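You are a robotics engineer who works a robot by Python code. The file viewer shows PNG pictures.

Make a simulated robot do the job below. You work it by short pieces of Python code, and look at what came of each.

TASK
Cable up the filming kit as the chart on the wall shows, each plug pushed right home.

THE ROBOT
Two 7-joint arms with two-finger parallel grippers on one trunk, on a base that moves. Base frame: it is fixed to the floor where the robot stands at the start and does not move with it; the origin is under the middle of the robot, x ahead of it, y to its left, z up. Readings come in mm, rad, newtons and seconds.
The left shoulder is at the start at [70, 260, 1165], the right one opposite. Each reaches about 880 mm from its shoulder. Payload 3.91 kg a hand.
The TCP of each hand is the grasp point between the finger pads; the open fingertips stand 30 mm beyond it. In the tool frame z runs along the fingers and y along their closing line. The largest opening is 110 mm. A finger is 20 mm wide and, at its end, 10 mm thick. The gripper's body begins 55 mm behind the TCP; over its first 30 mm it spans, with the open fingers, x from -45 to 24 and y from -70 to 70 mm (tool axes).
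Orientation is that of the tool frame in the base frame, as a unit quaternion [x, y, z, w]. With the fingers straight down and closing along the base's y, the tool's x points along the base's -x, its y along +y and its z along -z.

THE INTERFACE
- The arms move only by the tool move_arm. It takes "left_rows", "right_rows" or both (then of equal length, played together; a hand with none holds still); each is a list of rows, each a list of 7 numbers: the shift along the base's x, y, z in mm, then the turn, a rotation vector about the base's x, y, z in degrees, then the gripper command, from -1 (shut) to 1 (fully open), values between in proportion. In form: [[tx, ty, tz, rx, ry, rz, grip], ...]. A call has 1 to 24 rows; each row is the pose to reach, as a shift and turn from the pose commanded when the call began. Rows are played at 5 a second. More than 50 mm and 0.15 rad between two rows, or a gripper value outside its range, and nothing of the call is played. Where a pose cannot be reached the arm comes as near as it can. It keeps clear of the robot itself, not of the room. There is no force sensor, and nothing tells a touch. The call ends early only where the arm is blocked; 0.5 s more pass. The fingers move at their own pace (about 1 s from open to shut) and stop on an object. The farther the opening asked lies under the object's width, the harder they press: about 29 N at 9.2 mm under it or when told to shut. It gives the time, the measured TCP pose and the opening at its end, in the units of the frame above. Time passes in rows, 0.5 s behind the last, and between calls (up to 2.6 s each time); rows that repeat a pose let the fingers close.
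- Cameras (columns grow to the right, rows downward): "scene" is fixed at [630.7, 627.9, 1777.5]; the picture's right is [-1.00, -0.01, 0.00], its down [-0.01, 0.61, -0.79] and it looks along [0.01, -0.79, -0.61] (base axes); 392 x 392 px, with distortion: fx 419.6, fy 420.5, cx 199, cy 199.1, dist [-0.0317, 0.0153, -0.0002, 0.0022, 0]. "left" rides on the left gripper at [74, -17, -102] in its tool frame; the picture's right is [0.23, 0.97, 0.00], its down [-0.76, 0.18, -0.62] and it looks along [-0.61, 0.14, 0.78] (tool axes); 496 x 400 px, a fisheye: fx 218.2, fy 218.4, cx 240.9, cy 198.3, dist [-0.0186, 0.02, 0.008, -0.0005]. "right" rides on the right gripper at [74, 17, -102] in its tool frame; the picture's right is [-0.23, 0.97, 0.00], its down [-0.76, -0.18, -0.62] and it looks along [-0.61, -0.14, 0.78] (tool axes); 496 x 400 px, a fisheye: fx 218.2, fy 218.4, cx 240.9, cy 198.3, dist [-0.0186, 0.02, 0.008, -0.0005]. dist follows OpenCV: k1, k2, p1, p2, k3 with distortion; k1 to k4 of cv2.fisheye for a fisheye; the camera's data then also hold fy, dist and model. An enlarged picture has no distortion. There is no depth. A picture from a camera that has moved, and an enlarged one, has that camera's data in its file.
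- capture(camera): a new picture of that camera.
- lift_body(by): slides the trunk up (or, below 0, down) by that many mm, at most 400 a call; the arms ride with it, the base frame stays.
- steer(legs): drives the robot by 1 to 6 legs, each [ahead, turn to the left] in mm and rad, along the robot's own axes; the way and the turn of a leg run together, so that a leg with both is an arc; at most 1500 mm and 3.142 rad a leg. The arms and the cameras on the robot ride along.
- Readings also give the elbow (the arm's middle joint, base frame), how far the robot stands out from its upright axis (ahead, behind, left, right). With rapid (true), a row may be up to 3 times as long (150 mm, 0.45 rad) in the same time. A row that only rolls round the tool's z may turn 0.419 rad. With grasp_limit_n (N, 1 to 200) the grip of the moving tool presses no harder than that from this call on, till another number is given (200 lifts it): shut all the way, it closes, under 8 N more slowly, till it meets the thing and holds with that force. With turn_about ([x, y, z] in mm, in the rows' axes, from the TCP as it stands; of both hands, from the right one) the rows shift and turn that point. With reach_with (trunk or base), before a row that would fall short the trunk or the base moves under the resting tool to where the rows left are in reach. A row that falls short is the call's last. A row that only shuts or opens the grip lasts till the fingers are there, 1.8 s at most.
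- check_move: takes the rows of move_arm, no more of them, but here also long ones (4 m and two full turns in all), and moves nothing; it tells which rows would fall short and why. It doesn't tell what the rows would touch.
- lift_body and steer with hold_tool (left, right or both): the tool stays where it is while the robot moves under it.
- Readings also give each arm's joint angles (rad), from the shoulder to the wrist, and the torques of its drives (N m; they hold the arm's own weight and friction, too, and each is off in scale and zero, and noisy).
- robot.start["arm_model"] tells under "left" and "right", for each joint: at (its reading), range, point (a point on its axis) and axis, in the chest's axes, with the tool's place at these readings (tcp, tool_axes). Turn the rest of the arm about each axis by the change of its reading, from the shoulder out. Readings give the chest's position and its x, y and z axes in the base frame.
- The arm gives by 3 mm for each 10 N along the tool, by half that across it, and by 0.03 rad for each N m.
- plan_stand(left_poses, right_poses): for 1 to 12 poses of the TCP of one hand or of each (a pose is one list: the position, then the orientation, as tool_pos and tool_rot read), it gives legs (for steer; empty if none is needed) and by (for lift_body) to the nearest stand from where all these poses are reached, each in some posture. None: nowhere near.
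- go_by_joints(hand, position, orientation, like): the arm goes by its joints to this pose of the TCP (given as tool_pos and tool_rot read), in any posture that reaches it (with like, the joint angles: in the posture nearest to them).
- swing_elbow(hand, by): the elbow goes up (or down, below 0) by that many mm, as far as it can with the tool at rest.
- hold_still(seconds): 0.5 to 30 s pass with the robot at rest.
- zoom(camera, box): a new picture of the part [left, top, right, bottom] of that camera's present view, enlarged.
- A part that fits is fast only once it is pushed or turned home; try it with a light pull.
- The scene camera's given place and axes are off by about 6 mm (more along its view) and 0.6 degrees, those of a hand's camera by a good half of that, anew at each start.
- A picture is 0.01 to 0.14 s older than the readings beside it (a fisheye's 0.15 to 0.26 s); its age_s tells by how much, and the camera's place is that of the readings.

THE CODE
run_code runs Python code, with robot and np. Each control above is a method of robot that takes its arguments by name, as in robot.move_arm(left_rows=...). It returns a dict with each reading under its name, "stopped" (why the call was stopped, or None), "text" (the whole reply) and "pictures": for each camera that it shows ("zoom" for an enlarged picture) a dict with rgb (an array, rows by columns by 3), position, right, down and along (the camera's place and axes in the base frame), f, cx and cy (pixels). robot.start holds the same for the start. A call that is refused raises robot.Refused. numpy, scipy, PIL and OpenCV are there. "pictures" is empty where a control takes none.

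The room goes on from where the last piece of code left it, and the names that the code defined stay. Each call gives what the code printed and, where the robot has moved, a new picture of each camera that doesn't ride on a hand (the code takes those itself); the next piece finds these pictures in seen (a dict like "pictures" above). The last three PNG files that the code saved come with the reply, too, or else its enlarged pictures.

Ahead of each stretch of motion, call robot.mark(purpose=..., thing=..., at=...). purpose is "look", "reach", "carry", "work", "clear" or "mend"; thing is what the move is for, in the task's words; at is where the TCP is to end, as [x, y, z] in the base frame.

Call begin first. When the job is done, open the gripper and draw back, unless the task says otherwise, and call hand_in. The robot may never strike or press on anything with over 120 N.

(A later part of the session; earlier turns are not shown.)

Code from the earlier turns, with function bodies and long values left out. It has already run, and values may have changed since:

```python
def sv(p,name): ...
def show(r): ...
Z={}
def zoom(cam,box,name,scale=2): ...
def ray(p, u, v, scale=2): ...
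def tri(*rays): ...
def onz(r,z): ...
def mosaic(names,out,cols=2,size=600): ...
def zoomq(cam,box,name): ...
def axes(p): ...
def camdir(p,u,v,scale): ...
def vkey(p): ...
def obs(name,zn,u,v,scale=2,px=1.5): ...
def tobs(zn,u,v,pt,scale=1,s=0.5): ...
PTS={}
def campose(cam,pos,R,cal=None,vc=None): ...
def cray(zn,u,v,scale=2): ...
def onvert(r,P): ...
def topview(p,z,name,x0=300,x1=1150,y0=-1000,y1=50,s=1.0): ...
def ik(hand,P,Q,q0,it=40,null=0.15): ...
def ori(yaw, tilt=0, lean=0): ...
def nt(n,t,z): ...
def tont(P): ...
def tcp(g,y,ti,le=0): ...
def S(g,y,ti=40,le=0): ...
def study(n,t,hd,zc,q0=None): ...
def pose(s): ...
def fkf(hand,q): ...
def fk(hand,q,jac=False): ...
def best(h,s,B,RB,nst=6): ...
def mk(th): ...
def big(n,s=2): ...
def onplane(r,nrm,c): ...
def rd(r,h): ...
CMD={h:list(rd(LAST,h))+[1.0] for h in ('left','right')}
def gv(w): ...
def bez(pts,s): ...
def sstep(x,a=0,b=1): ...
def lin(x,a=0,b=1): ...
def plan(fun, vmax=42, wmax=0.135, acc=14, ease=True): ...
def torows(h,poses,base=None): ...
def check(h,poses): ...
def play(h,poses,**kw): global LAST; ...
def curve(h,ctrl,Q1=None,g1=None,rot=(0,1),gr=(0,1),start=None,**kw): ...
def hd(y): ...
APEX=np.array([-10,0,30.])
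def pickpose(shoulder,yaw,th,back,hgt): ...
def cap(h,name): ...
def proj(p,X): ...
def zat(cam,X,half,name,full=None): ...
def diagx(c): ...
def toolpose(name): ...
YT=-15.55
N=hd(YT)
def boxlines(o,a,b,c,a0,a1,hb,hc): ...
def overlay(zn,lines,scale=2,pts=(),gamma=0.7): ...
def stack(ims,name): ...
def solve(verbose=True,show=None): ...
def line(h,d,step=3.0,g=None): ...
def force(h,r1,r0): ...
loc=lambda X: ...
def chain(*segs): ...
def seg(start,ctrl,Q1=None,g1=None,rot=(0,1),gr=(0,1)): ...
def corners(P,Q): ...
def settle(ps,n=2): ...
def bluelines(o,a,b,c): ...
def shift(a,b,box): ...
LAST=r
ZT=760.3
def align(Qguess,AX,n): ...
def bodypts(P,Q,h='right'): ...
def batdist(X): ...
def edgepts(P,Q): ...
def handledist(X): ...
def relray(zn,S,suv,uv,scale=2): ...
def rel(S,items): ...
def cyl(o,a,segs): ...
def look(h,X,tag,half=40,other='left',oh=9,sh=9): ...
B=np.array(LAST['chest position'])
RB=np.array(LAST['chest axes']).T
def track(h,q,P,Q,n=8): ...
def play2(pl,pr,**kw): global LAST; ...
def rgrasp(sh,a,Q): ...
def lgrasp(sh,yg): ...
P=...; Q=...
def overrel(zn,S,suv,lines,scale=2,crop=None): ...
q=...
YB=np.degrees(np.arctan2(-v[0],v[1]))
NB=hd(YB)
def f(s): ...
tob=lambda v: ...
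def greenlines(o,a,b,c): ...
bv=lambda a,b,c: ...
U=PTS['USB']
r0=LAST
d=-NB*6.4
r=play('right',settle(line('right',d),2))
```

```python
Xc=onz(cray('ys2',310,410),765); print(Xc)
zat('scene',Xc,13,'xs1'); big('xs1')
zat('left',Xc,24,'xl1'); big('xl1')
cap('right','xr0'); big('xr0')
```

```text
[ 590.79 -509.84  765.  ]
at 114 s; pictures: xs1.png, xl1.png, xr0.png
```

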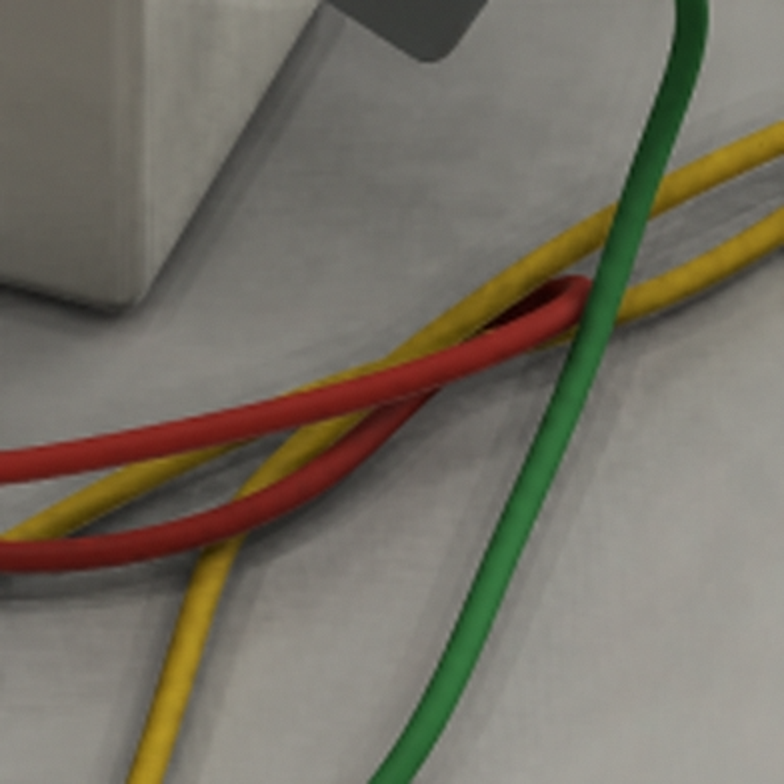

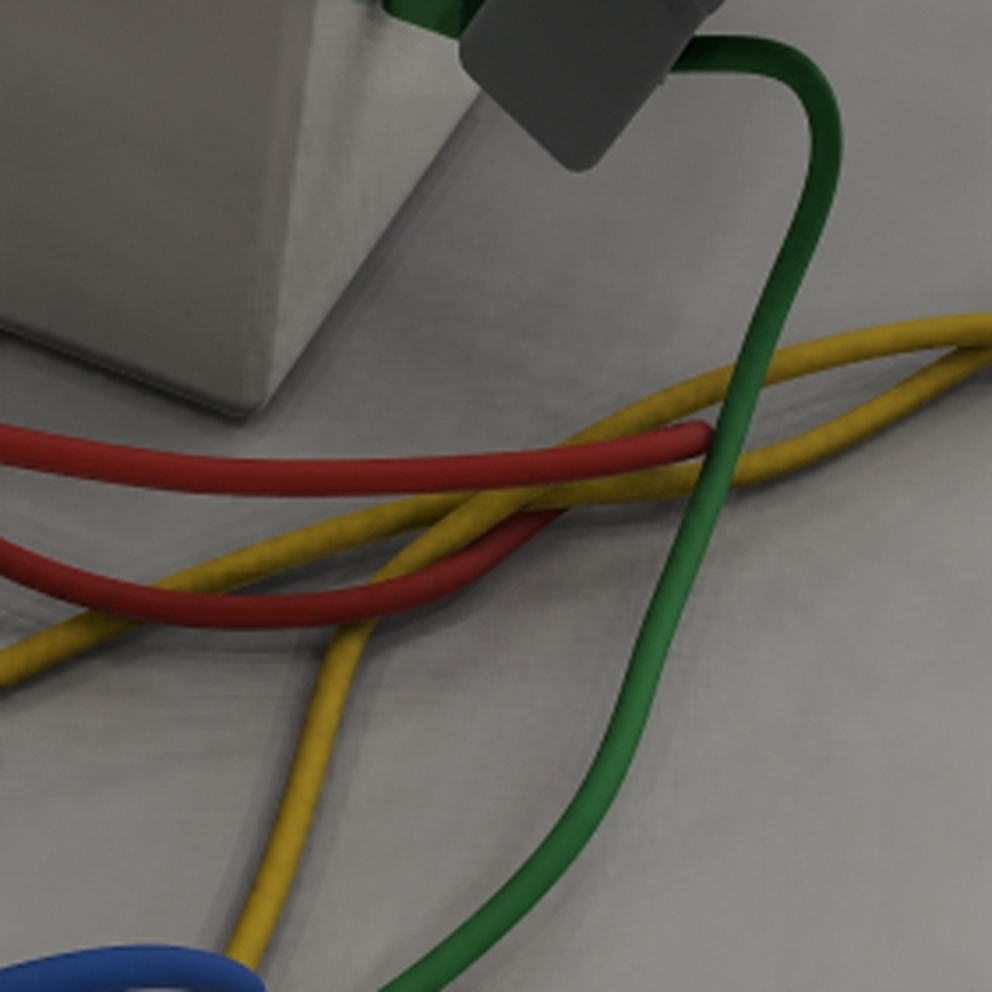

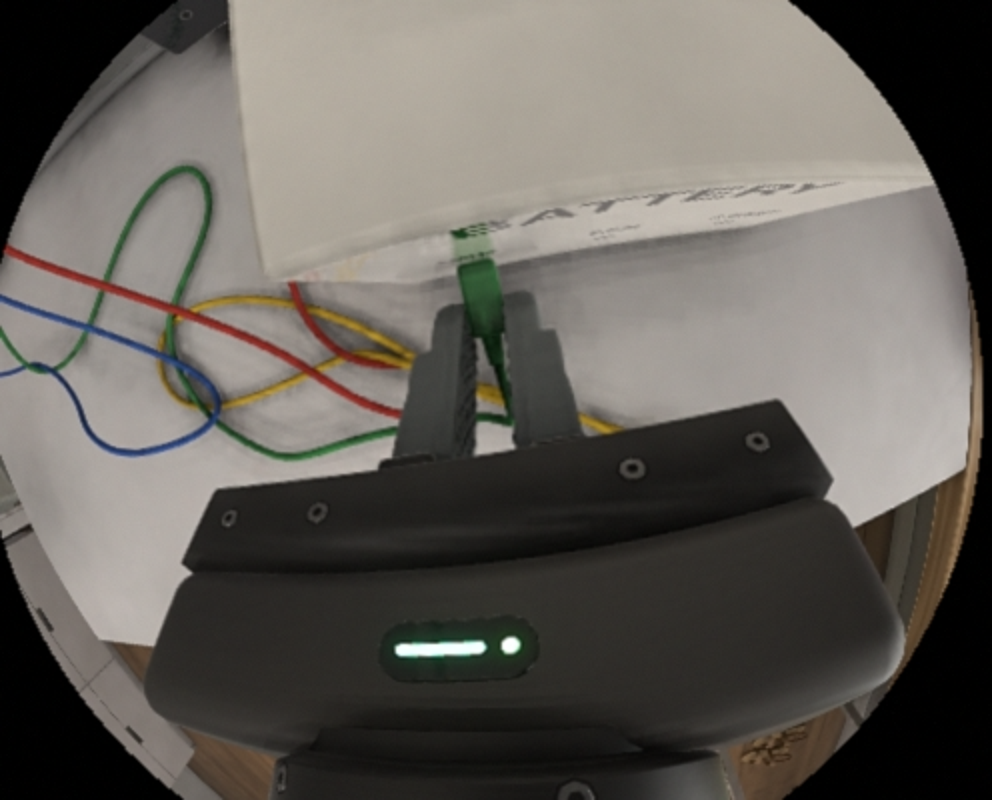

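```python
np.set_printoptions(precision=2,suppress=True)
pp={'y1tip':((335,343),(424,470)),'y1sh':((297,380),(400,488)),'y1rear':((166,483),(305,545)),'y1boot':((113,525),(268,577)),
    'y2tip':((505,421),(570,547)),'y2sh':((445,443),(530,558)),'y2rear':((266,512),(393,586)),'y2boot':((198,536),(338,594))}
YP={}
for k,(a,b) in pp.items():
    ra,rb=cray('ys1',*a),cray('yl1',*b)
    YP[k]=onz(ra,765.5)
    print(k,onz(ra,765.5),onz(rb,765.5),tri(ra,rb))
for p in ('y1','y2'):
    d=YP[p+'tip']-YP[p+'boot']; print(p,np.degrees(np.arctan2(d[1],d[0])),np.linalg.norm(d))
    d=YP[p+'sh']-YP[p+'rear']; print(p,np.degrees(np.arctan2(d[1],d[0])),np.linalg.norm(d))
tr=[(515,298),(470,330),(420,365),(385,380),(330,398),(280,412),(230,435),(160,478),(100,518),(50,565),(25,610),(20,650),(45,680),(90,694),(130,686),(170,652),(205,595),(232,530),(248,465),(290,420),(350,372),(410,338),(470,312),(540,299)]
T3=np.array([onz(cray('ys2',*p),763) for p in tr]); print(np.linalg.norm(np.diff(T3,axis=0),axis=1).sum())
print(T3.round(0))
print('APEX',APEX)
print(pickpose(np.array([0,0.]),0,25,21.5,1.2))
```

```text
y1tip [ 481.42 -609.12  765.5 ] [ 481.05 -612.53  765.5 ] (array([ 482.14, -607.61,  767.45]), array([0.75, 0.75]))
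y1sh [ 486.57 -601.96  765.5 ] [ 485.79 -606.53  765.5 ] (array([ 487.53, -599.29,  768.58]), array([0.91, 0.91]))
y1rear [ 503.78 -582.3   765.5 ] [ 503.28 -587.32  765.5 ] (array([ 504.86, -579.6 ,  768.82]), array([1.11, 1.11]))
y1boot [ 510.66 -574.39  765.5 ] [ 510.22 -577.64  765.5 ] (array([ 511.35, -572.29,  767.92]), array([0.68, 0.68]))
y2tip [ 461.7  -594.15  765.5 ] [ 460.96 -598.43  765.5 ] (array([ 462.58, -592.41,  767.9 ]), array([0.94, 0.94]))
y2sh [ 469.35 -589.94  765.5 ] [ 468.08 -593.71  765.5 ] (array([ 470.15, -587.08,  768.53]), array([0.64, 0.64]))
y2rear [ 492.01 -576.87  765.5 ] [ 491.27 -580.54  765.5 ] (array([ 492.78, -574.54,  768.2 ]), array([0.74, 0.74]))
y2boot [ 500.51 -572.36  765.5 ] [ 500.14 -576.24  765.5 ] (array([ 501.34, -570.52,  767.94]), array([0.9, 0.9]))
y1 -130.10101498406786 45.39678703912023
y1 -131.2049879260837 26.13321073282882
y2 -150.67905251920524 44.510013034887216
y2 -150.00535337005996 26.162195736235397
594.6783832668872
[[ 511. -577.  763.]
 [ 529. -558.  763.]
 [ 549. -538.  763.]
 [ 562. -529.  763.]
 [ 583. -519.  763.]
 [ 602. -511.  763.]
 [ 620. -498.  763.]
 [ 646. -475.  763.]
 [ 667. -454.  763.]
 [ 684. -429.  763.]
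 [ 692. -407.  763.]
 [ 693. -387.  763.]
 [ 684. -373.  763.]
 [ 668. -366.  763.]
 [ 655. -370.  763.]
 [ 641. -386.  763.]
 [ 629. -414.  763.]
 [ 620. -448.  763.]
 [ 614. -482.  763.]
 [ 598. -507.  763.]
 [ 575. -533.  763.]
 [ 552. -553.  763.]
 [ 529. -568.  763.]
 [ 502. -576.  763.]]
APEX [-10.   0.  30.]
(array([-25.12,   0.  , 792.92]), array([[ 0.91,  0.  ,  0.42],
       [ 0.  , -1.  ,  0.  ],
       [ 0.42,  0.  , -0.91]]))
at 114 s; pictures: none, as the robot has not moved
```

```python
am=robot.start['arm_model']['right']
print([j['range'] for j in am['joints']] if 'joints' in am else am)
import dis
dis.dis(best)
dis.dis(track)
```

```text
(Q1)
              BUILD_LIST               0
              STORE_FAST_LOAD_FAST   112 (out, h)
              LOAD_CONST               3 ('left')
              COMPARE_OP              88 (bool(==))
              POP_JUMP_IF_FALSE        2 (to L1)
              LOAD_CONST               2 (1)
              JUMP_FORWARD             1 (to L2)
      L1:     LOAD_CONST               4 (-1)
      L2:     STORE_FAST               8 (sg)

 19           LOAD_GLOBAL              2 (np)
              LOAD_ATTR                8 (random)
              LOAD_ATTR               11 (default_rng + NULL|self)
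              LOAD_CONST               1 (0)
              CALL                     1
              STORE_FAST               9 (rng)

 20           LOAD_GLOBAL             13 (range + NULL)
              LOAD_FAST                4 (nst)
              CALL                     1
              GET_ITER
      L3:     FOR_ITER               175 (to L5)
              STORE_FAST              10 (k)

 21           LOAD_GLOBAL              2 (np)
              LOAD_ATTR                5 (array + NULL|self)
              LOAD_FAST                9 (rng)
              LOAD_ATTR               15 (uniform + NULL|self)
              LOAD_CONST               5 (0.3)
              LOAD_CONST               6 (2)
              CALL                     2
              LOAD_FAST                9 (rng)
              LOAD_ATTR               15 (uniform + NULL|self)
              LOAD_CONST               1 (0)
              LOAD_CONST               7 (1.2)
              CALL                     2
              LOAD_FAST                8 (sg)
              UNARY_NEGATIVE
              LOAD_FAST                9 (rng)
              LOAD_ATTR               15 (uniform + NULL|self)
              LOAD_CONST               1 (0)
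              LOAD_CONST               6 (2)
              CALL                     2
              BINARY_OP                5 (*)
              LOAD_CONST               8 (1.5)
              LOAD_FAST                9 (rng)
              LOAD_ATTR               15 (uniform + NULL|self)
              LOAD_CONST               4 (-1)
              LOAD_CONST               2 (1)
              CALL                     2
              LOAD_FAST                9 (rng)
              LOAD_ATTR               15 (uniform + NULL|self)
              LOAD_CONST               4 (-1)
              LOAD_CONST               2 (1)
              CALL                     2
              LOAD_FAST                9 (rng)
              LOAD_ATTR               15 (uniform + NULL|self)
              LOAD_CONST               9 (-2)
              LOAD_CONST               6 (2)
              CALL                     2
              BUILD_LIST               7
              CALL                     1
              STORE_FAST              11 (q0)

 22           LOAD_GLOBAL             17 (ik + NULL)
              LOAD_FAST_LOAD_FAST      5 (h, P1)
              LOAD_FAST_LOAD_FAST    107 (Q1, q0)
              LOAD_CONST              10 (36)
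              LOAD_CONST               5 (0.3)
              CALL                     6
              UNPACK_SEQUENCE          4
              STORE_FAST_STORE_FAST  205 (q, e)
              STORE_FAST_STORE_FAST  239 (mg, el)

 23           LOAD_FAST               13 (e)
              LOAD_CONST               6 (2)
              COMPARE_OP              18 (bool(<))
              POP_JUMP_IF_TRUE         2 (to L4)
              JUMP_BACKWARD          156 (to L3)
      L4:     LOAD_FAST                7 (out)
              LOAD_ATTR               19 (append + NULL|self)
              LOAD_FAST_LOAD_FAST    236 (mg, q)
              LOAD_FAST               15 (el)
              BUILD_TUPLE              3
              CALL                     1
              POP_TOP
              JUMP_BACKWARD          177 (to L3)

 20   L5:     END_FOR
              POP_TOP

 24           LOAD_FAST                7 (out)
              LOAD_ATTR               21 (sort + NULL|self)
              LOAD_CONST              11 (<code object <lambda> at 0x7f343b756a30, file "code13", line 24>)
              MAKE_FUNCTION
              LOAD_CONST              12 (('key',))
              CALL_KW                  1
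              POP_TOP
              LOAD_FAST                7 (out)
              RETURN_VALUE

Disassembly of <code object <lambda> at 0x7f343b756a30, file "code13", line 24>:
 24           RESUME                   0
              LOAD_FAST                0 (a)
              LOAD_CONST               1 (0)
              BINARY_SUBSCR
              UNARY_NEGATIVE
              RETURN_VALUE
  9           RESUME                   0

 10           LOAD_GLOBAL              1 (fk + NULL)
              LOAD_FAST_LOAD_FAST      1 (h, q)
              CALL                     2
              UNPACK_SEQUENCE          2
              STORE_FAST_STORE_FAST   86 (p0, r0)
              LOAD_GLOBAL              2 (RB)
              LOAD_ATTR                4 (T)
              LOAD_FAST                2 (P)
              LOAD_GLOBAL              6 (B)
              BINARY_OP               10 (-)
              BINARY_OP                4 (@)
              STORE_FAST               7 (P1)
              LOAD_GLOBAL              2 (RB)
              LOAD_ATTR                4 (T)
              LOAD_FAST                3 (Q)
              BINARY_OP                4 (@)
              STORE_FAST               8 (Q1)
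              LOAD_GLOBAL              9 (Slerp + NULL)
              LOAD_CONST               1 (0)
              LOAD_CONST               2 (1)
              BUILD_LIST               2
              LOAD_GLOBAL             10 (Rot)
              LOAD_ATTR               13 (from_matrix + NULL|self)
              LOAD_FAST_LOAD_FAST    104 (r0, Q1)
              BUILD_LIST               2
              CALL                     1
              CALL                     2
              STORE_FAST               9 (sl)
              LOAD_CONST               1 (0)
              STORE_FAST              10 (w)

 11           LOAD_GLOBAL             14 (np)
              LOAD_ATTR               17 (linspace + NULL|self)
              LOAD_CONST               1 (0)
              LOAD_CONST               2 (1)
              LOAD_FAST                4 (n)
              LOAD_CONST               2 (1)
              BINARY_OP                0 (+)
              CALL                     3
              LOAD_CONST               2 (1)
              LOAD_CONST               0 (None)
              BINARY_SLICE
              GET_ITER
      L1:     FOR_ITER                59 (to L2)
              STORE_FAST              11 (s)

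 12           LOAD_GLOBAL             19 (ik + NULL)
              LOAD_FAST_LOAD_FAST      5 (h, p0)
              LOAD_FAST_LOAD_FAST    117 (P1, p0)
              BINARY_OP               10 (-)
              LOAD_FAST               11 (s)
              BINARY_OP                5 (*)
              BINARY_OP                0 (+)
              LOAD_FAST                9 (sl)
              PUSH_NULL
              LOAD_FAST               11 (s)
              CALL                     1
              LOAD_ATTR               21 (as_matrix + NULL|self)
              CALL                     0
              LOAD_FAST                1 (q)
              LOAD_CONST               3 (14)
              CALL                     5
              UNPACK_SEQUENCE          4
              STORE_FAST_STORE_FAST   28 (q, e)
              STORE_FAST_STORE_FAST  222 (mg, el)
              LOAD_GLOBAL             23 (max + NULL)
              LOAD_FAST_LOAD_FAST    172 (w, e)
              CALL                     2
              STORE_FAST              10 (w)
              JUMP_BACKWARD           61 (to L1)

 11   L2:     END_FOR
              POP_TOP

 13           LOAD_FAST_LOAD_FAST     26 (q, w)
              LOAD_FAST_CHECK         13 (mg)
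              BUILD_TUPLE              3
              RETURN_VALUE
at 114 s; pictures: none, as the robot has not moved
```

```python
am=robot.start['arm_model']['right']
print(am.keys() if isinstance(am,dict) else type(am))
js=am['joints'] if 'joints' in am else None
print([j['range'] for j in js])
B=np.array(LAST['chest position']); RB=np.array(LAST['chest axes']).T
q=np.array(LAST['right_joint angles']); p,r_=fk('right',q); print(B+RB@p,LAST['right_tool_pos'])
LIGHT=np.array([708,-832,800.])
cases={'y2':pickpose(YP['y2sh'][:2],-150.3,25,21.5,1.2),'y1':pickpose(YP['y1sh'][:2],-130.6,25,21.5,1.2),
 'y2_15':pickpose(YP['y2sh'][:2],-150.3,15,21.5,1.2),'y1_15':pickpose(YP['y1sh'][:2],-130.6,15,21.5,1.2)}
P,Q=pickpose(PTS['LAMP'][:2],YB,25,21.5,1.2); cases['lamp']=(P+[0,0,38.5],Q)
P,Q=pickpose(LIGHT[:2],YT,25,21.5,1.2); cases['light']=(P+[0,0,35],Q)
for k,s in cases.items():
    for h in ('right','left'):
        o=best(h,s,B,RB,10)
        print(k,h,[(round(a[0],2),a[1].round(2).tolist()) for a in o[:2]])
```

```text
dict_keys(['at', 'range', 'point', 'axis', 'slides', 'tcp', 'tool_axes'])
Traceback (most recent call last):
  File "code105", line 4, in <module>
    print([j['range'] for j in js])
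                               ^^
TypeError: 'NoneType' object is not iterable
at 114 s; pictures: none, as the robot has not moved
```

```python
print(am['range'])
B=np.array(LAST['chest position']); RB=np.array(LAST['chest axes']).T
q=np.array(LAST['right_joint angles']); p,r_=fk('right',q); print(B+RB@p,LAST['right_tool_pos'])
LIGHT=np.array([708,-832,800.])
cases={'y2':pickpose(YP['y2sh'][:2],-150.3,25,21.5,1.2),'y1':pickpose(YP['y1sh'][:2],-130.6,25,21.5,1.2),
 'y2_15':pickpose(YP['y2sh'][:2],-150.3,15,21.5,1.2),'y1_15':pickpose(YP['y1sh'][:2],-130.6,15,21.5,1.2)}
P,Q=pickpose(PTS['LAMP'][:2],YB,25,21.5,1.2); cases['lamp']=(P+[0,0,38.5],Q)
P,Q=pickpose(LIGHT[:2],YT,25,21.5,1.2); cases['light']=(P+[0,0,35],Q)
for k,s in cases.items():
    for h in ('right','left'):
        o=best(h,s,B,RB,10)
        print(k,h,[(round(a[0],2),a[1].round(2).tolist()) for a in o[:2]])
```

```text
[[-1.15192, 2.96706], [-0.40143, 2.56563], [-2.56563, 2.56563], [0.03491, 2.51327], [-1.46608, 1.46608], [-2.00713, 2.00713], [-3.00197, 3.00197]]
[ 576.18 -546.67  826.52] [575.6, -547.1, 826.6]
Traceback (most recent call last):
  File "code106", line 11, in <module>
    o=best(h,s,B,RB,10)
  File "code13", line 18, in best
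    P1=RB.T@(np.array(s[0])-B); Q1=RB.T@ori(*s[1:]); out=[]; sg=1 if h=='left' else -1
                                        ~~~^^^^^^^^
  File "code11", line 30, in ori
    return (Rot.from_euler('z',yaw,degrees=True)*Rot.from_euler('x',-lean,degrees=True)*Rot.from_euler('y',-tilt,degrees=True)).as_matrix()@R0
            ~~~~~~~~~~~~~~^^^^^^^^^^^^^^^^^^^^^^
ValueError: Expected `angles` parameter to have shape (N, 1), got (3, 3).
at 114 s; pictures: none, as the robot has not moved
```

```python
def bestp(h,P,Q,B,RB,nst=8):
    P1=RB.T@(np.array(P)-B); Q1=RB.T@Q; out=[]; sg=1 if h=='left' else -1
    rng=np.random.default_rng(0)
    for k in range(nst):
        q0=np.array([rng.uniform(.3,2),rng.uniform(0,1.2),-sg*rng.uniform(0,2)*(1 if k%4 else -1),1.5,rng.uniform(-1,1),rng.uniform(-1,1),rng.uniform(-2,2)])
        q,e,mg,el=ik(h,P1,Q1,q0,40,0.3)
        if e<2: out.append((mg,q,el))
    out.sort(key=lambda a:-a[0]); return out
for k,s in cases.items():
    for h in ('right','left'):
        o=bestp(h,*s,B,RB,12)
        print(k,h,[(round(float(a[0]),2),a[1].round(2).tolist()) for a in o[:2]])
```

```text
y2 right [(0.16, [1.65, 0.28, -2.23, 1.73, -1.31, 0.2, 2.08]), (0.16, [1.65, 0.28, -2.23, 1.73, -1.31, 0.2, 2.08])]
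y2 left []
y1 right [(0.15, [1.66, 0.23, -2.26, 1.77, -1.31, 0.09, 1.84]), (0.15, [1.66, 0.23, -2.26, 1.77, -1.31, 0.09, 1.84])]
y1 left []
y2_15 right [(0.2, [1.63, 0.43, -2.13, 1.88, -1.27, 0.03, 2.11]), (0.2, [1.63, 0.43, -2.13, 1.88, -1.27, 0.03, 2.11])]
y2_15 left []
y1_15 right [(0.2, [1.64, 0.4, -2.16, 1.87, -1.27, -0.04, 1.8]), (0.2, [1.64, 0.4, -2.16, 1.87, -1.27, -0.04, 1.8])]
y1_15 left []
lamp right [(0.32, [1.53, 0.78, -1.87, 2.07, -1.15, -0.59, -0.34]), (0.31, [1.52, 0.78, -1.85, 2.06, -1.16, -0.6, -0.34])]
lamp left []
light right [(0.58, [1.56, 0.69, -1.99, 1.11, -0.78, 0.0, -1.16]), (0.52, [1.41, 0.72, -1.63, 1.06, -0.95, -0.13, -1.34])]
light left []
at 114 s; pictures: none, as the robot has not moved
```

```python
bp=bodypts(np.zeros(3),np.eye(3),'right'); print(np.array(bp).shape); print(np.array(bp).round(0)[:80].tolist())
ep=np.array(edgepts(np.zeros(3),np.eye(3))); print(ep.shape,ep.min(0),ep.max(0))
for k,s in cases.items():
    X=np.array(bodypts(*s)); d=np.array([batdist(x) for x in X]).ravel(); E=np.array(edgepts(*s)); de=np.array([batdist(x) for x in E]).ravel()
    print(k,d.min().round(1),np.array(bp)[d.argmin()].round(0),de.min().round(1),ep[de.argmin()].round(0))
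```

```text
(20, 3)
[[-23.0, -56.0, -55.0], [-23.0, -56.0, -90.0], [-23.0, 56.0, -55.0], [-23.0, 56.0, -90.0], [23.0, -56.0, -55.0], [23.0, -56.0, -90.0], [23.0, 56.0, -55.0], [23.0, 56.0, -90.0], [-45.0, -17.0, -60.0], [-45.0, -17.0, -95.0], [-45.0, 17.0, -60.0], [-45.0, 17.0, -95.0], [-10.0, -21.0, 0.0], [-10.0, 21.0, 0.0], [10.0, -21.0, 0.0], [10.0, 21.0, 0.0], [-10.0, -16.0, 30.0], [-10.0, 16.0, 30.0], [10.0, -16.0, 30.0], [10.0, 16.0, 30.0]]
(106, 3) [ -45.  -56. -130.] [ 40.  56. -55.]
Traceback (most recent call last):
  File "code108", line 4, in <module>
    X=np.array(bodypts(*s)); d=np.array([batdist(x) for x in X]).ravel(); E=np.array(edgepts(*s)); de=np.array([batdist(x) for x in E]).ravel()
                                         ~~~~~~~^^^
  File "code64", line 22, in batdist
    d=np.c_[np.maximum(0,np.maximum(-3-a,a-170)),np.maximum(0,np.maximum(b-3,-160-b)),np.maximum(0,X[:,2]-881)]
                                                                                                   ~^^^^^
IndexError: too many indices for array: array is 1-dimensional, but 2 were indexed
at 114 s; pictures: none, as the robot has not moved
```

```python
def clr(P,Q):
    X=np.vstack([bodypts(P,Q),edgepts(P,Q)]); L=np.vstack([bp,ep])
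    d=np.array(batdist(X)); hdn=np.array(handledist(X))
    if d.ndim==0: return float(d),float(np.min(hdn))
    return round(float(d.min()),1),L[d.argmin()].round(0).tolist(),round(float(np.min(hdn)),1)
for k,s in cases.items(): print(k,clr(*s))
for th in (20,22,25,28):
    print(th,clr(*pickpose(YP['y2sh'][:2],-150.3,th,21.5,1.2)),clr(*pickpose(YP['y1sh'][:2],-130.6,th,21.5,1.2)))
print(ep.round(0).tolist()[::4])
```

```text
y2 (21.292826564091943, 101.97529451277711)
y1 (16.69265414236948, 97.58598673607474)
y2_15 (33.14931635371304, 112.90966585664708)
y1_15 (22.901943035571133, 102.82280753962982)
lamp (2.4464712999170963, 103.56693038362104)
light (36.54399606845676, 67.67023779765124)
20 (27.093805720130415, 107.16948776111464) (19.730649036508783, 99.99266555084225)
22 (24.740350859808487, 105.01601891876695) (18.49813575609095, 98.97089404032108)
25 (21.292826564091943, 101.97529451277711) (16.69265414236948, 97.58598673607474)
28 (17.952870908376113, 99.20043323802146) (14.943506635408735, 96.4086475949516)
[[-23.0, -56.0, -55.0], [-23.0, -56.0, -90.0], [-23.0, 56.0, -81.0], [-15.0, -56.0, -72.0], [-15.0, 56.0, -64.0], [-8.0, -56.0, -55.0], [-8.0, -56.0, -90.0], [-8.0, 56.0, -81.0], [0.0, -56.0, -72.0], [0.0, 56.0, -64.0], [8.0, -56.0, -55.0], [8.0, -56.0, -90.0], [8.0, 56.0, -81.0], [15.0, -56.0, -72.0], [15.0, 56.0, -64.0], [23.0, -56.0, -55.0], [23.0, -56.0, -90.0], [23.0, 56.0, -81.0], [-45.0, 17.0, -60.0], [37.0, 16.0, -100.0], [12.0, 38.0, -100.0], [-20.0, 35.0, -100.0], [-39.0, 8.0, -100.0], [-32.0, -23.0, -100.0], [-4.0, -40.0, -100.0], [27.0, -30.0, -100.0], [40.0, -0.0, -100.0]]
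at 114 s; pictures: none, as the robot has not moved
```

```python
P0,Q0,_=CMD['right']
YW=-150.3
Ph,Qh=pickpose(YP['y2sh'][:2],YW,25,-1.0,1.2); Ph=Ph+[0,0,22]
g20=gv(21)
st=[P0,Q0,g20]
c1=P0-Q0[:,2]*55
c2=np.array([485,-575,890.])
ps=[(P0,Q0,g20)]+curve('right',[c1,c2,Ph],Qh,gv(22),rot=(0.10,0.97),gr=(0.2,0.8),start=st)
print(len(ps))
for p in ps: print(np.round(p[0]),round(float(np.degrees(np.arctan2(p[1][1,0],p[1][0,0])))),[round(x,1) for x in clr(p[0],p[1])])
print(check('right',ps))
```

```text
21
[ 575. -546.  827.] -22 [13.4, 115.8]
[ 567. -544.  841.] -22 [21.1, 117.1]
[ 564. -544.  846.] -28 [23.0, 116.6]
[ 559. -545.  851.] -35 [25.9, 116.8]
[ 553. -546.  856.] -42 [29.5, 118.2]
[ 547. -548.  860.] -50 [33.7, 120.7]
[ 541. -550.  863.] -57 [38.4, 118.1]
[ 535. -552.  866.] -64 [43.6, 116.0]
[ 528. -555.  867.] -72 [49.2, 115.0]
[ 522. -558.  868.] -79 [55.2, 115.3]
[ 516. -561.  868.] -86 [57.3, 116.3]
[ 509. -564.  867.] -94 [55.8, 117.9]
[ 503. -568.  864.] -101 [52.6, 120.1]
[ 497. -571.  861.] -108 [49.3, 122.8]
[ 492. -574.  857.] -116 [46.1, 122.7]
[ 487. -577.  852.] -123 [43.5, 119.7]
[ 482. -580.  845.] -130 [42.0, 117.0]
[ 478. -583.  837.] -138 [40.7, 115.3]
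[ 475. -586.  829.] -145 [38.7, 114.5]
[ 473. -587.  823.] -149 [37.3, 114.3]
[ 472. -589.  815.] -150 [35.9, 115.1]
every row is in reach
at 114 s; pictures: scene
```

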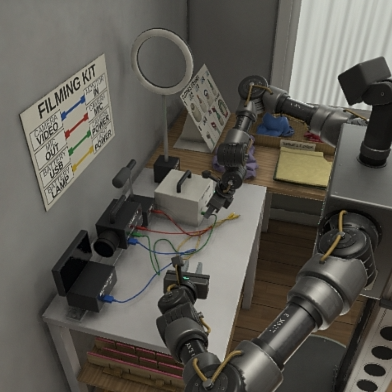

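```python
robot.mark(purpose='clear',thing='green plug in battery USB',at=list(P0))
r=play('right',[(P0,Q0,g20)])
ps=curve('right',[c1,c2,Ph],Qh,gv(22),rot=(0.16,0.97),gr=(0.2,0.8))
robot.mark(purpose='reach',thing='yellow plug for battery LAMP',at=list(Ph))
r=play('right',settle(ps,1))
print(r['stopped'])
robot.hold_still(seconds=0.5) if False else None
cap('right','y2h0'); big('y2h0')
zat('right',(YP['y2sh']+YP['y1rear'])/2,55,'y2h1'); big('y2h1')
zat('scene',np.array([480,-590,775.]),16,'y2h2'); big('y2h2')
```

```text
right rows 1 at [ 574.9 -546.2  827.9] err [-0.33 -0.66  0.55] rot err deg [ 0.1  -0.06  0.1 ] w 20.8 q [ 1.71  0.41 -2.18  2.07 -1.04 -0.58  0.05] tq [23.34  0.63  6.1   0.63 -0.01 -0.49  0.05]
right rows 21 at [ 472.1 -588.4  814.1] err [ 0.48  0.25 -0.82] rot err deg [-0.03  0.22 -0.13] w 20.8 q [ 1.74  0.31 -2.29  1.85 -1.25  0.23  2.13] tq [24.32  0.89  5.06  0.3  -0.88  0.09  0.01]
None
at 119 s; pictures: scene, y2h0.png, y2h1.png, y2h2.png
```

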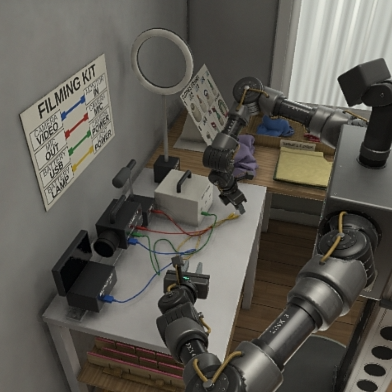

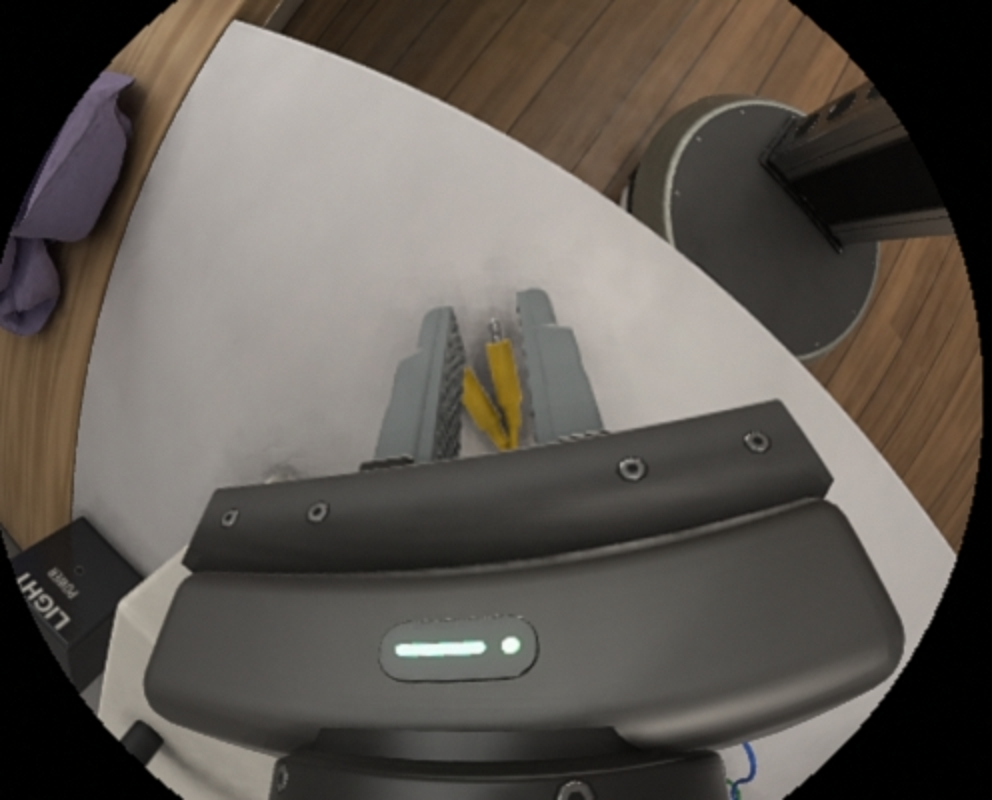

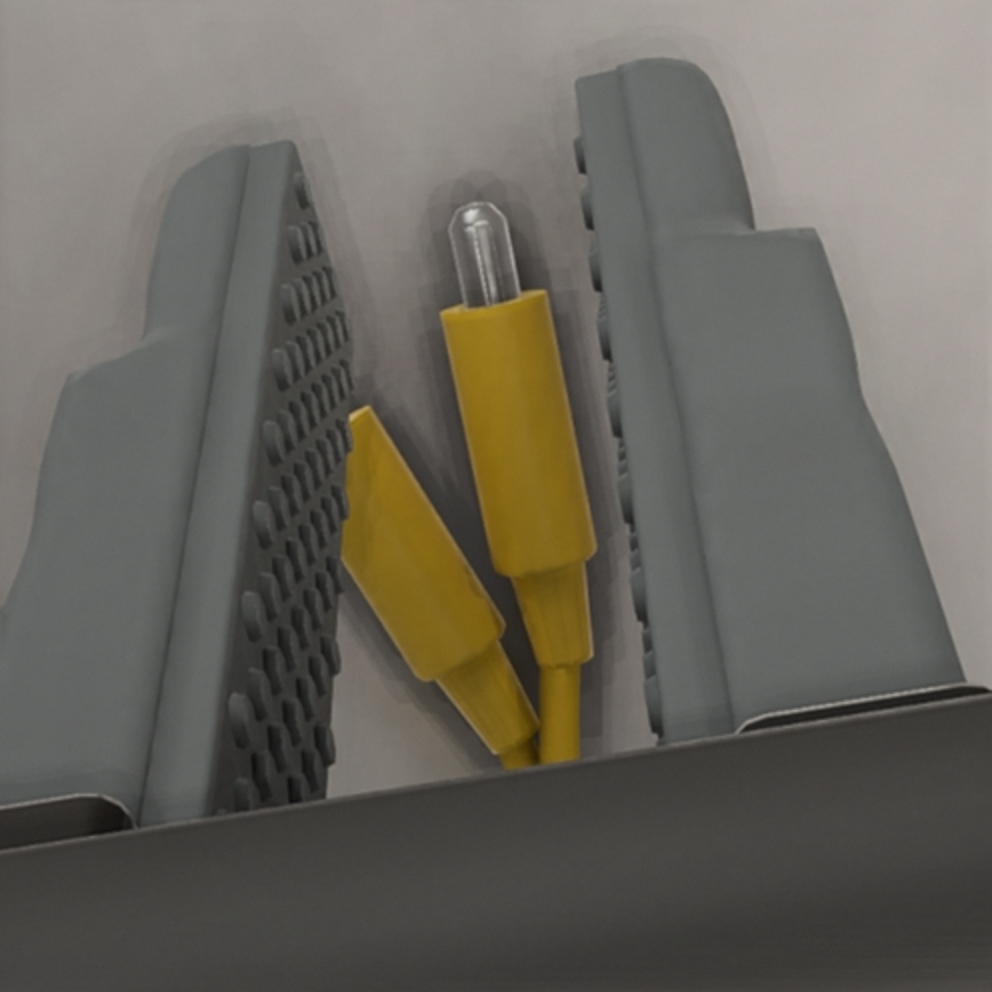

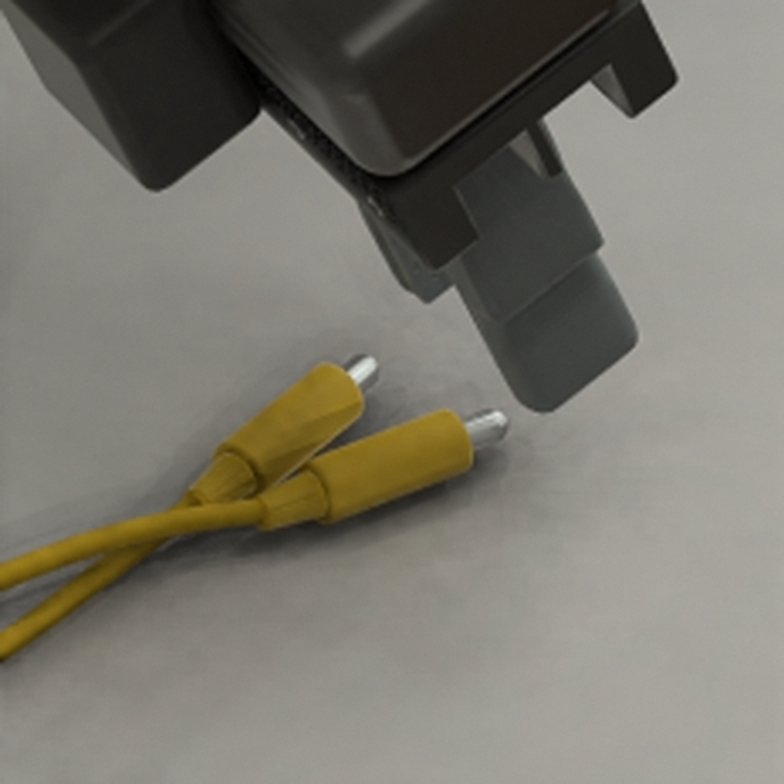

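```python
zoomq('right',[2,250,82,330],'lt1'); big('lt1')
zat('right',(YP['y2sh']+YP['y1rear'])/2,45,'y2h1'); big('y2h1')
zat('left',np.array([480,-590,775.]),20,'y2h3'); big('y2h3')
print(Z['y2h1']['age_s'])
```

```text
0.168
at 119 s; pictures: lt1.png, y2h1.png, y2h3.png
```

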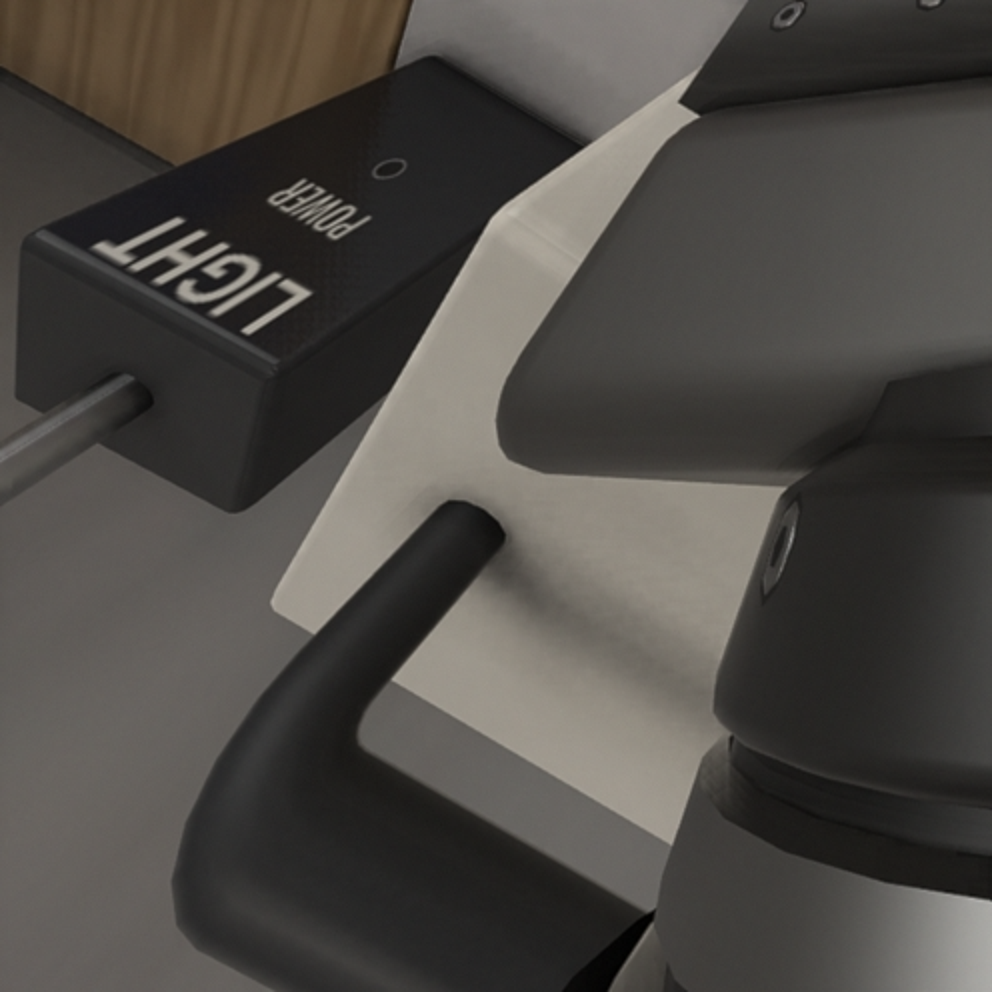

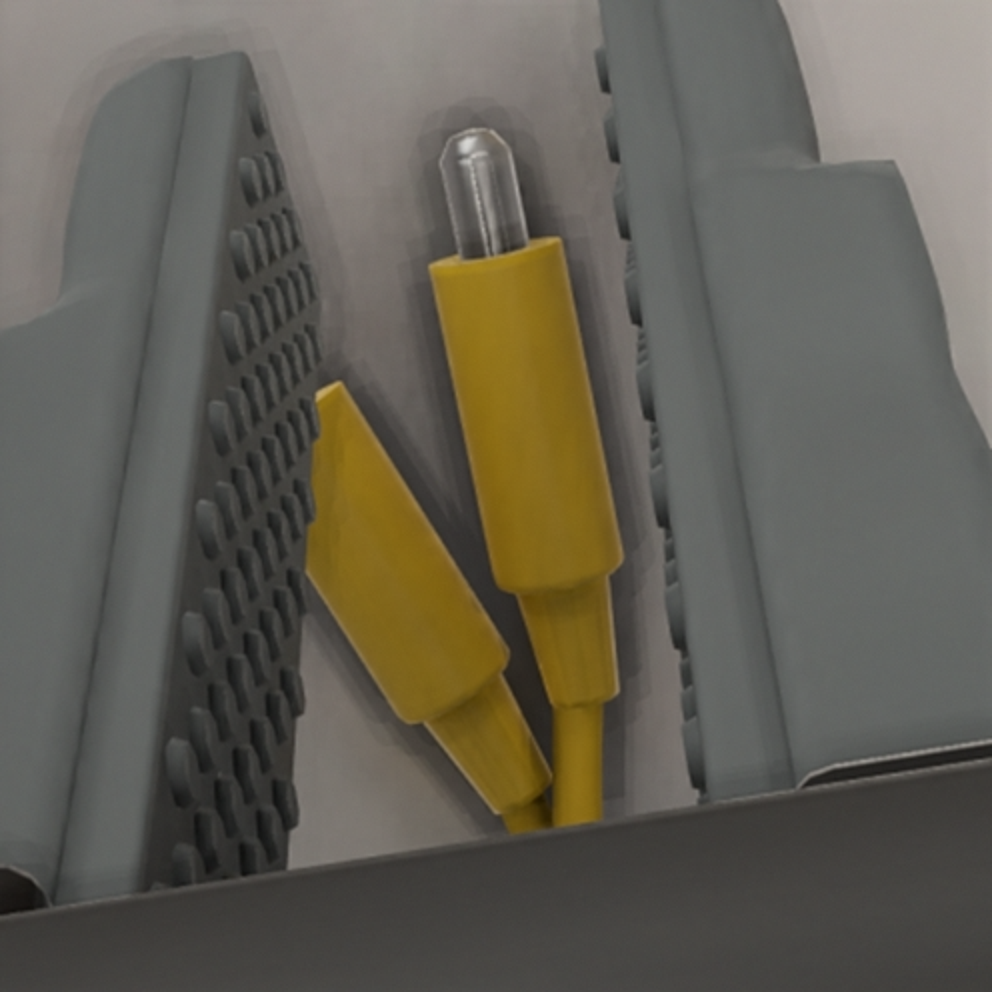

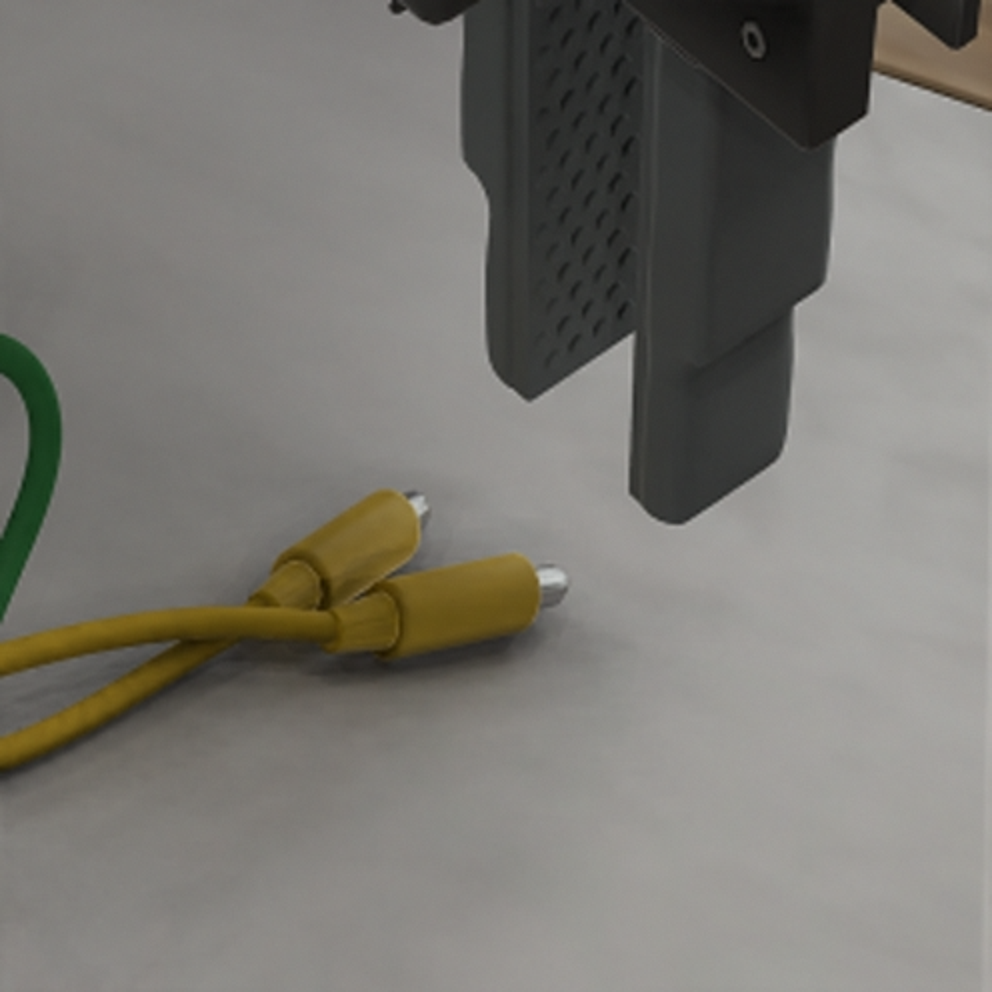

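```python
Pt,Qt=toolpose('y2h1'); print(Pt,CMD['right'][0])
A_=hd(YW); A_=np.array([A_[0],A_[1],0.]); B_=np.array([-A_[1],A_[0],0.])
ap=Pt+Qt@APEX
def ab(X,o=None):
    d=X-(ap if o is None else o); return np.round([d@A_,d@B_,X[2]-ZT],1)
for k,uv in {'y2tip':(474,128),'y2shL':(429,265),'y2shR':(559,238),'y2rL':(498,580),'y2rR':(623,555),'y2boot':(585,698),'y1shI':(338,382),'y1rI':(509,655),'y1rO':(402,716),'y1boot':(526,797)}.items():
    YP[k+'_']=onz(cray('y2h1',*uv),765.7); print(k,ab(YP[k+'_']))
# finger tip front-inner corners for the centre line
for k,uv in {'Lf':(244,52)}.items():
    r_=cray('y2h1',*uv); X=onplane(r_,Qt[:,0],Pt+Qt[:,0]*10); print(k,Qt.T@(X-Pt))
# light
br=onz(cray('lt1',435,57),ZT); print('light bottom right',br,tont(br))
for k,uv in {'TR':(28,238),'TL':(275,372),'S':(389,168)}.items():
    X=onplane(cray('lt1',*uv),N,br); print(k,X,tont(X))
for k,uv in {'TR':(28,238),'TL':(275,372),'RL':(237,512),'RR':(15,395)}.items():
    X=onz(cray('lt1',*uv),846); print(k,X,tont(X))
```

```text
[ 471.54 -589.56  814.21] [ 471.62 -588.65  814.92]
y2tip [9.2 0.  5.4]
y2shL [-0.   5.4  5.4]
y2shR [ 0.  -4.6  5.4]
y2rL [-24.9   5.2   5.4]
y2rR [-24.7  -4.6   5.4]
y2boot [-35.5   0.4   5.4]
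y1shI [-7.4 14.1  5.4]
y1rI [-31.    5.6   5.4]
y1rO [-34.4  14.9   5.4]
y1boot [-42.7   6.6   5.4]
Lf [  751.18  -254.62 -1100.25]
light bottom right [ 694.87 -868.21  760.3 ] [ 902.19 -650.15  760.3 ]
TR [531.06 713.43 888.28] [320.37 829.68 888.28]
TL [538.34 359.47 888.1 ] [422.27 490.63 888.1 ]
S [534.55 543.91 861.28] [369.17 667.3  861.28]
TR [ 695.81 -870.1   846.  ] [ 903.6  -651.72  846.  ]
TL [ 716.24 -792.43  846.  ] [ 902.46 -571.42  846.  ]
RL [ 801.1  -817.36  846.  ] [ 990.9  -572.68  846.  ]
RR [ 780.41 -896.56  846.  ] [ 992.2  -654.53  846.  ]
at 119 s; pictures: none, as the robot has not moved
```

```python
Xs=onplane(cray('lt1',389,168),N,903.0); print('light socket',Xs,tont(Xs)); LIGHT=Xs
Pc,Qc,gc=CMD['right']
base=Pc.copy(); base[2]=793.5
def W(a,b,dz=0): return base+A_*a+B_*b+[0,0,dz]
way=[W(-0.3,-2.5,15),W(-0.8,-3.7,8),W(-1,-4,2),W(-2,-5,0),W(-5,-6.2,0),W(-9,-6.2,0),W(-13,-5.3,0),W(-17.5,-4.2,0),W(-21.5,-3.5,0)]
ps=[(p,Qc,gc) for p in way]
print(check('right',ps),[round(clr(p[0],p[1])[0],1) for p in ps])
robot.mark(purpose='reach',thing='yellow plug for battery LAMP',at=list(way[-1]))
r=play('right',settle(ps,1)); print(r['stopped'])
zat('right',YP['y2sh']-A_*12,45,'y2p1'); big('y2p1')
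zat('scene',np.array([490,-585,775.]),16,'y2p2'); big('y2p2')
zat('left',np.array([490,-585,775.]),20,'y2p3'); big('y2p3')
```

```text
light socket [ 705.57 -832.79  796.9 ] [ 903.   -613.16  796.9 ]
every row is in reach [37.2, 37.8, 37.9, 38.1, 37.1, 34.6, 31.4, 27.7, 24.6]
right rows 10 at [ 487.5 -574.2  793.2] err [-1.06  0.76 -0.3 ] rot err deg [ 0.07  0.36 -0.06] w 20.8 q [ 1.69  0.25 -2.3   1.76 -1.23  0.23  2.12] tq [24.71  0.49  4.95  0.63 -1.03  0.08  0.08]
None
at 122 s; pictures: scene, y2p1.png, y2p2.png, y2p3.png
```

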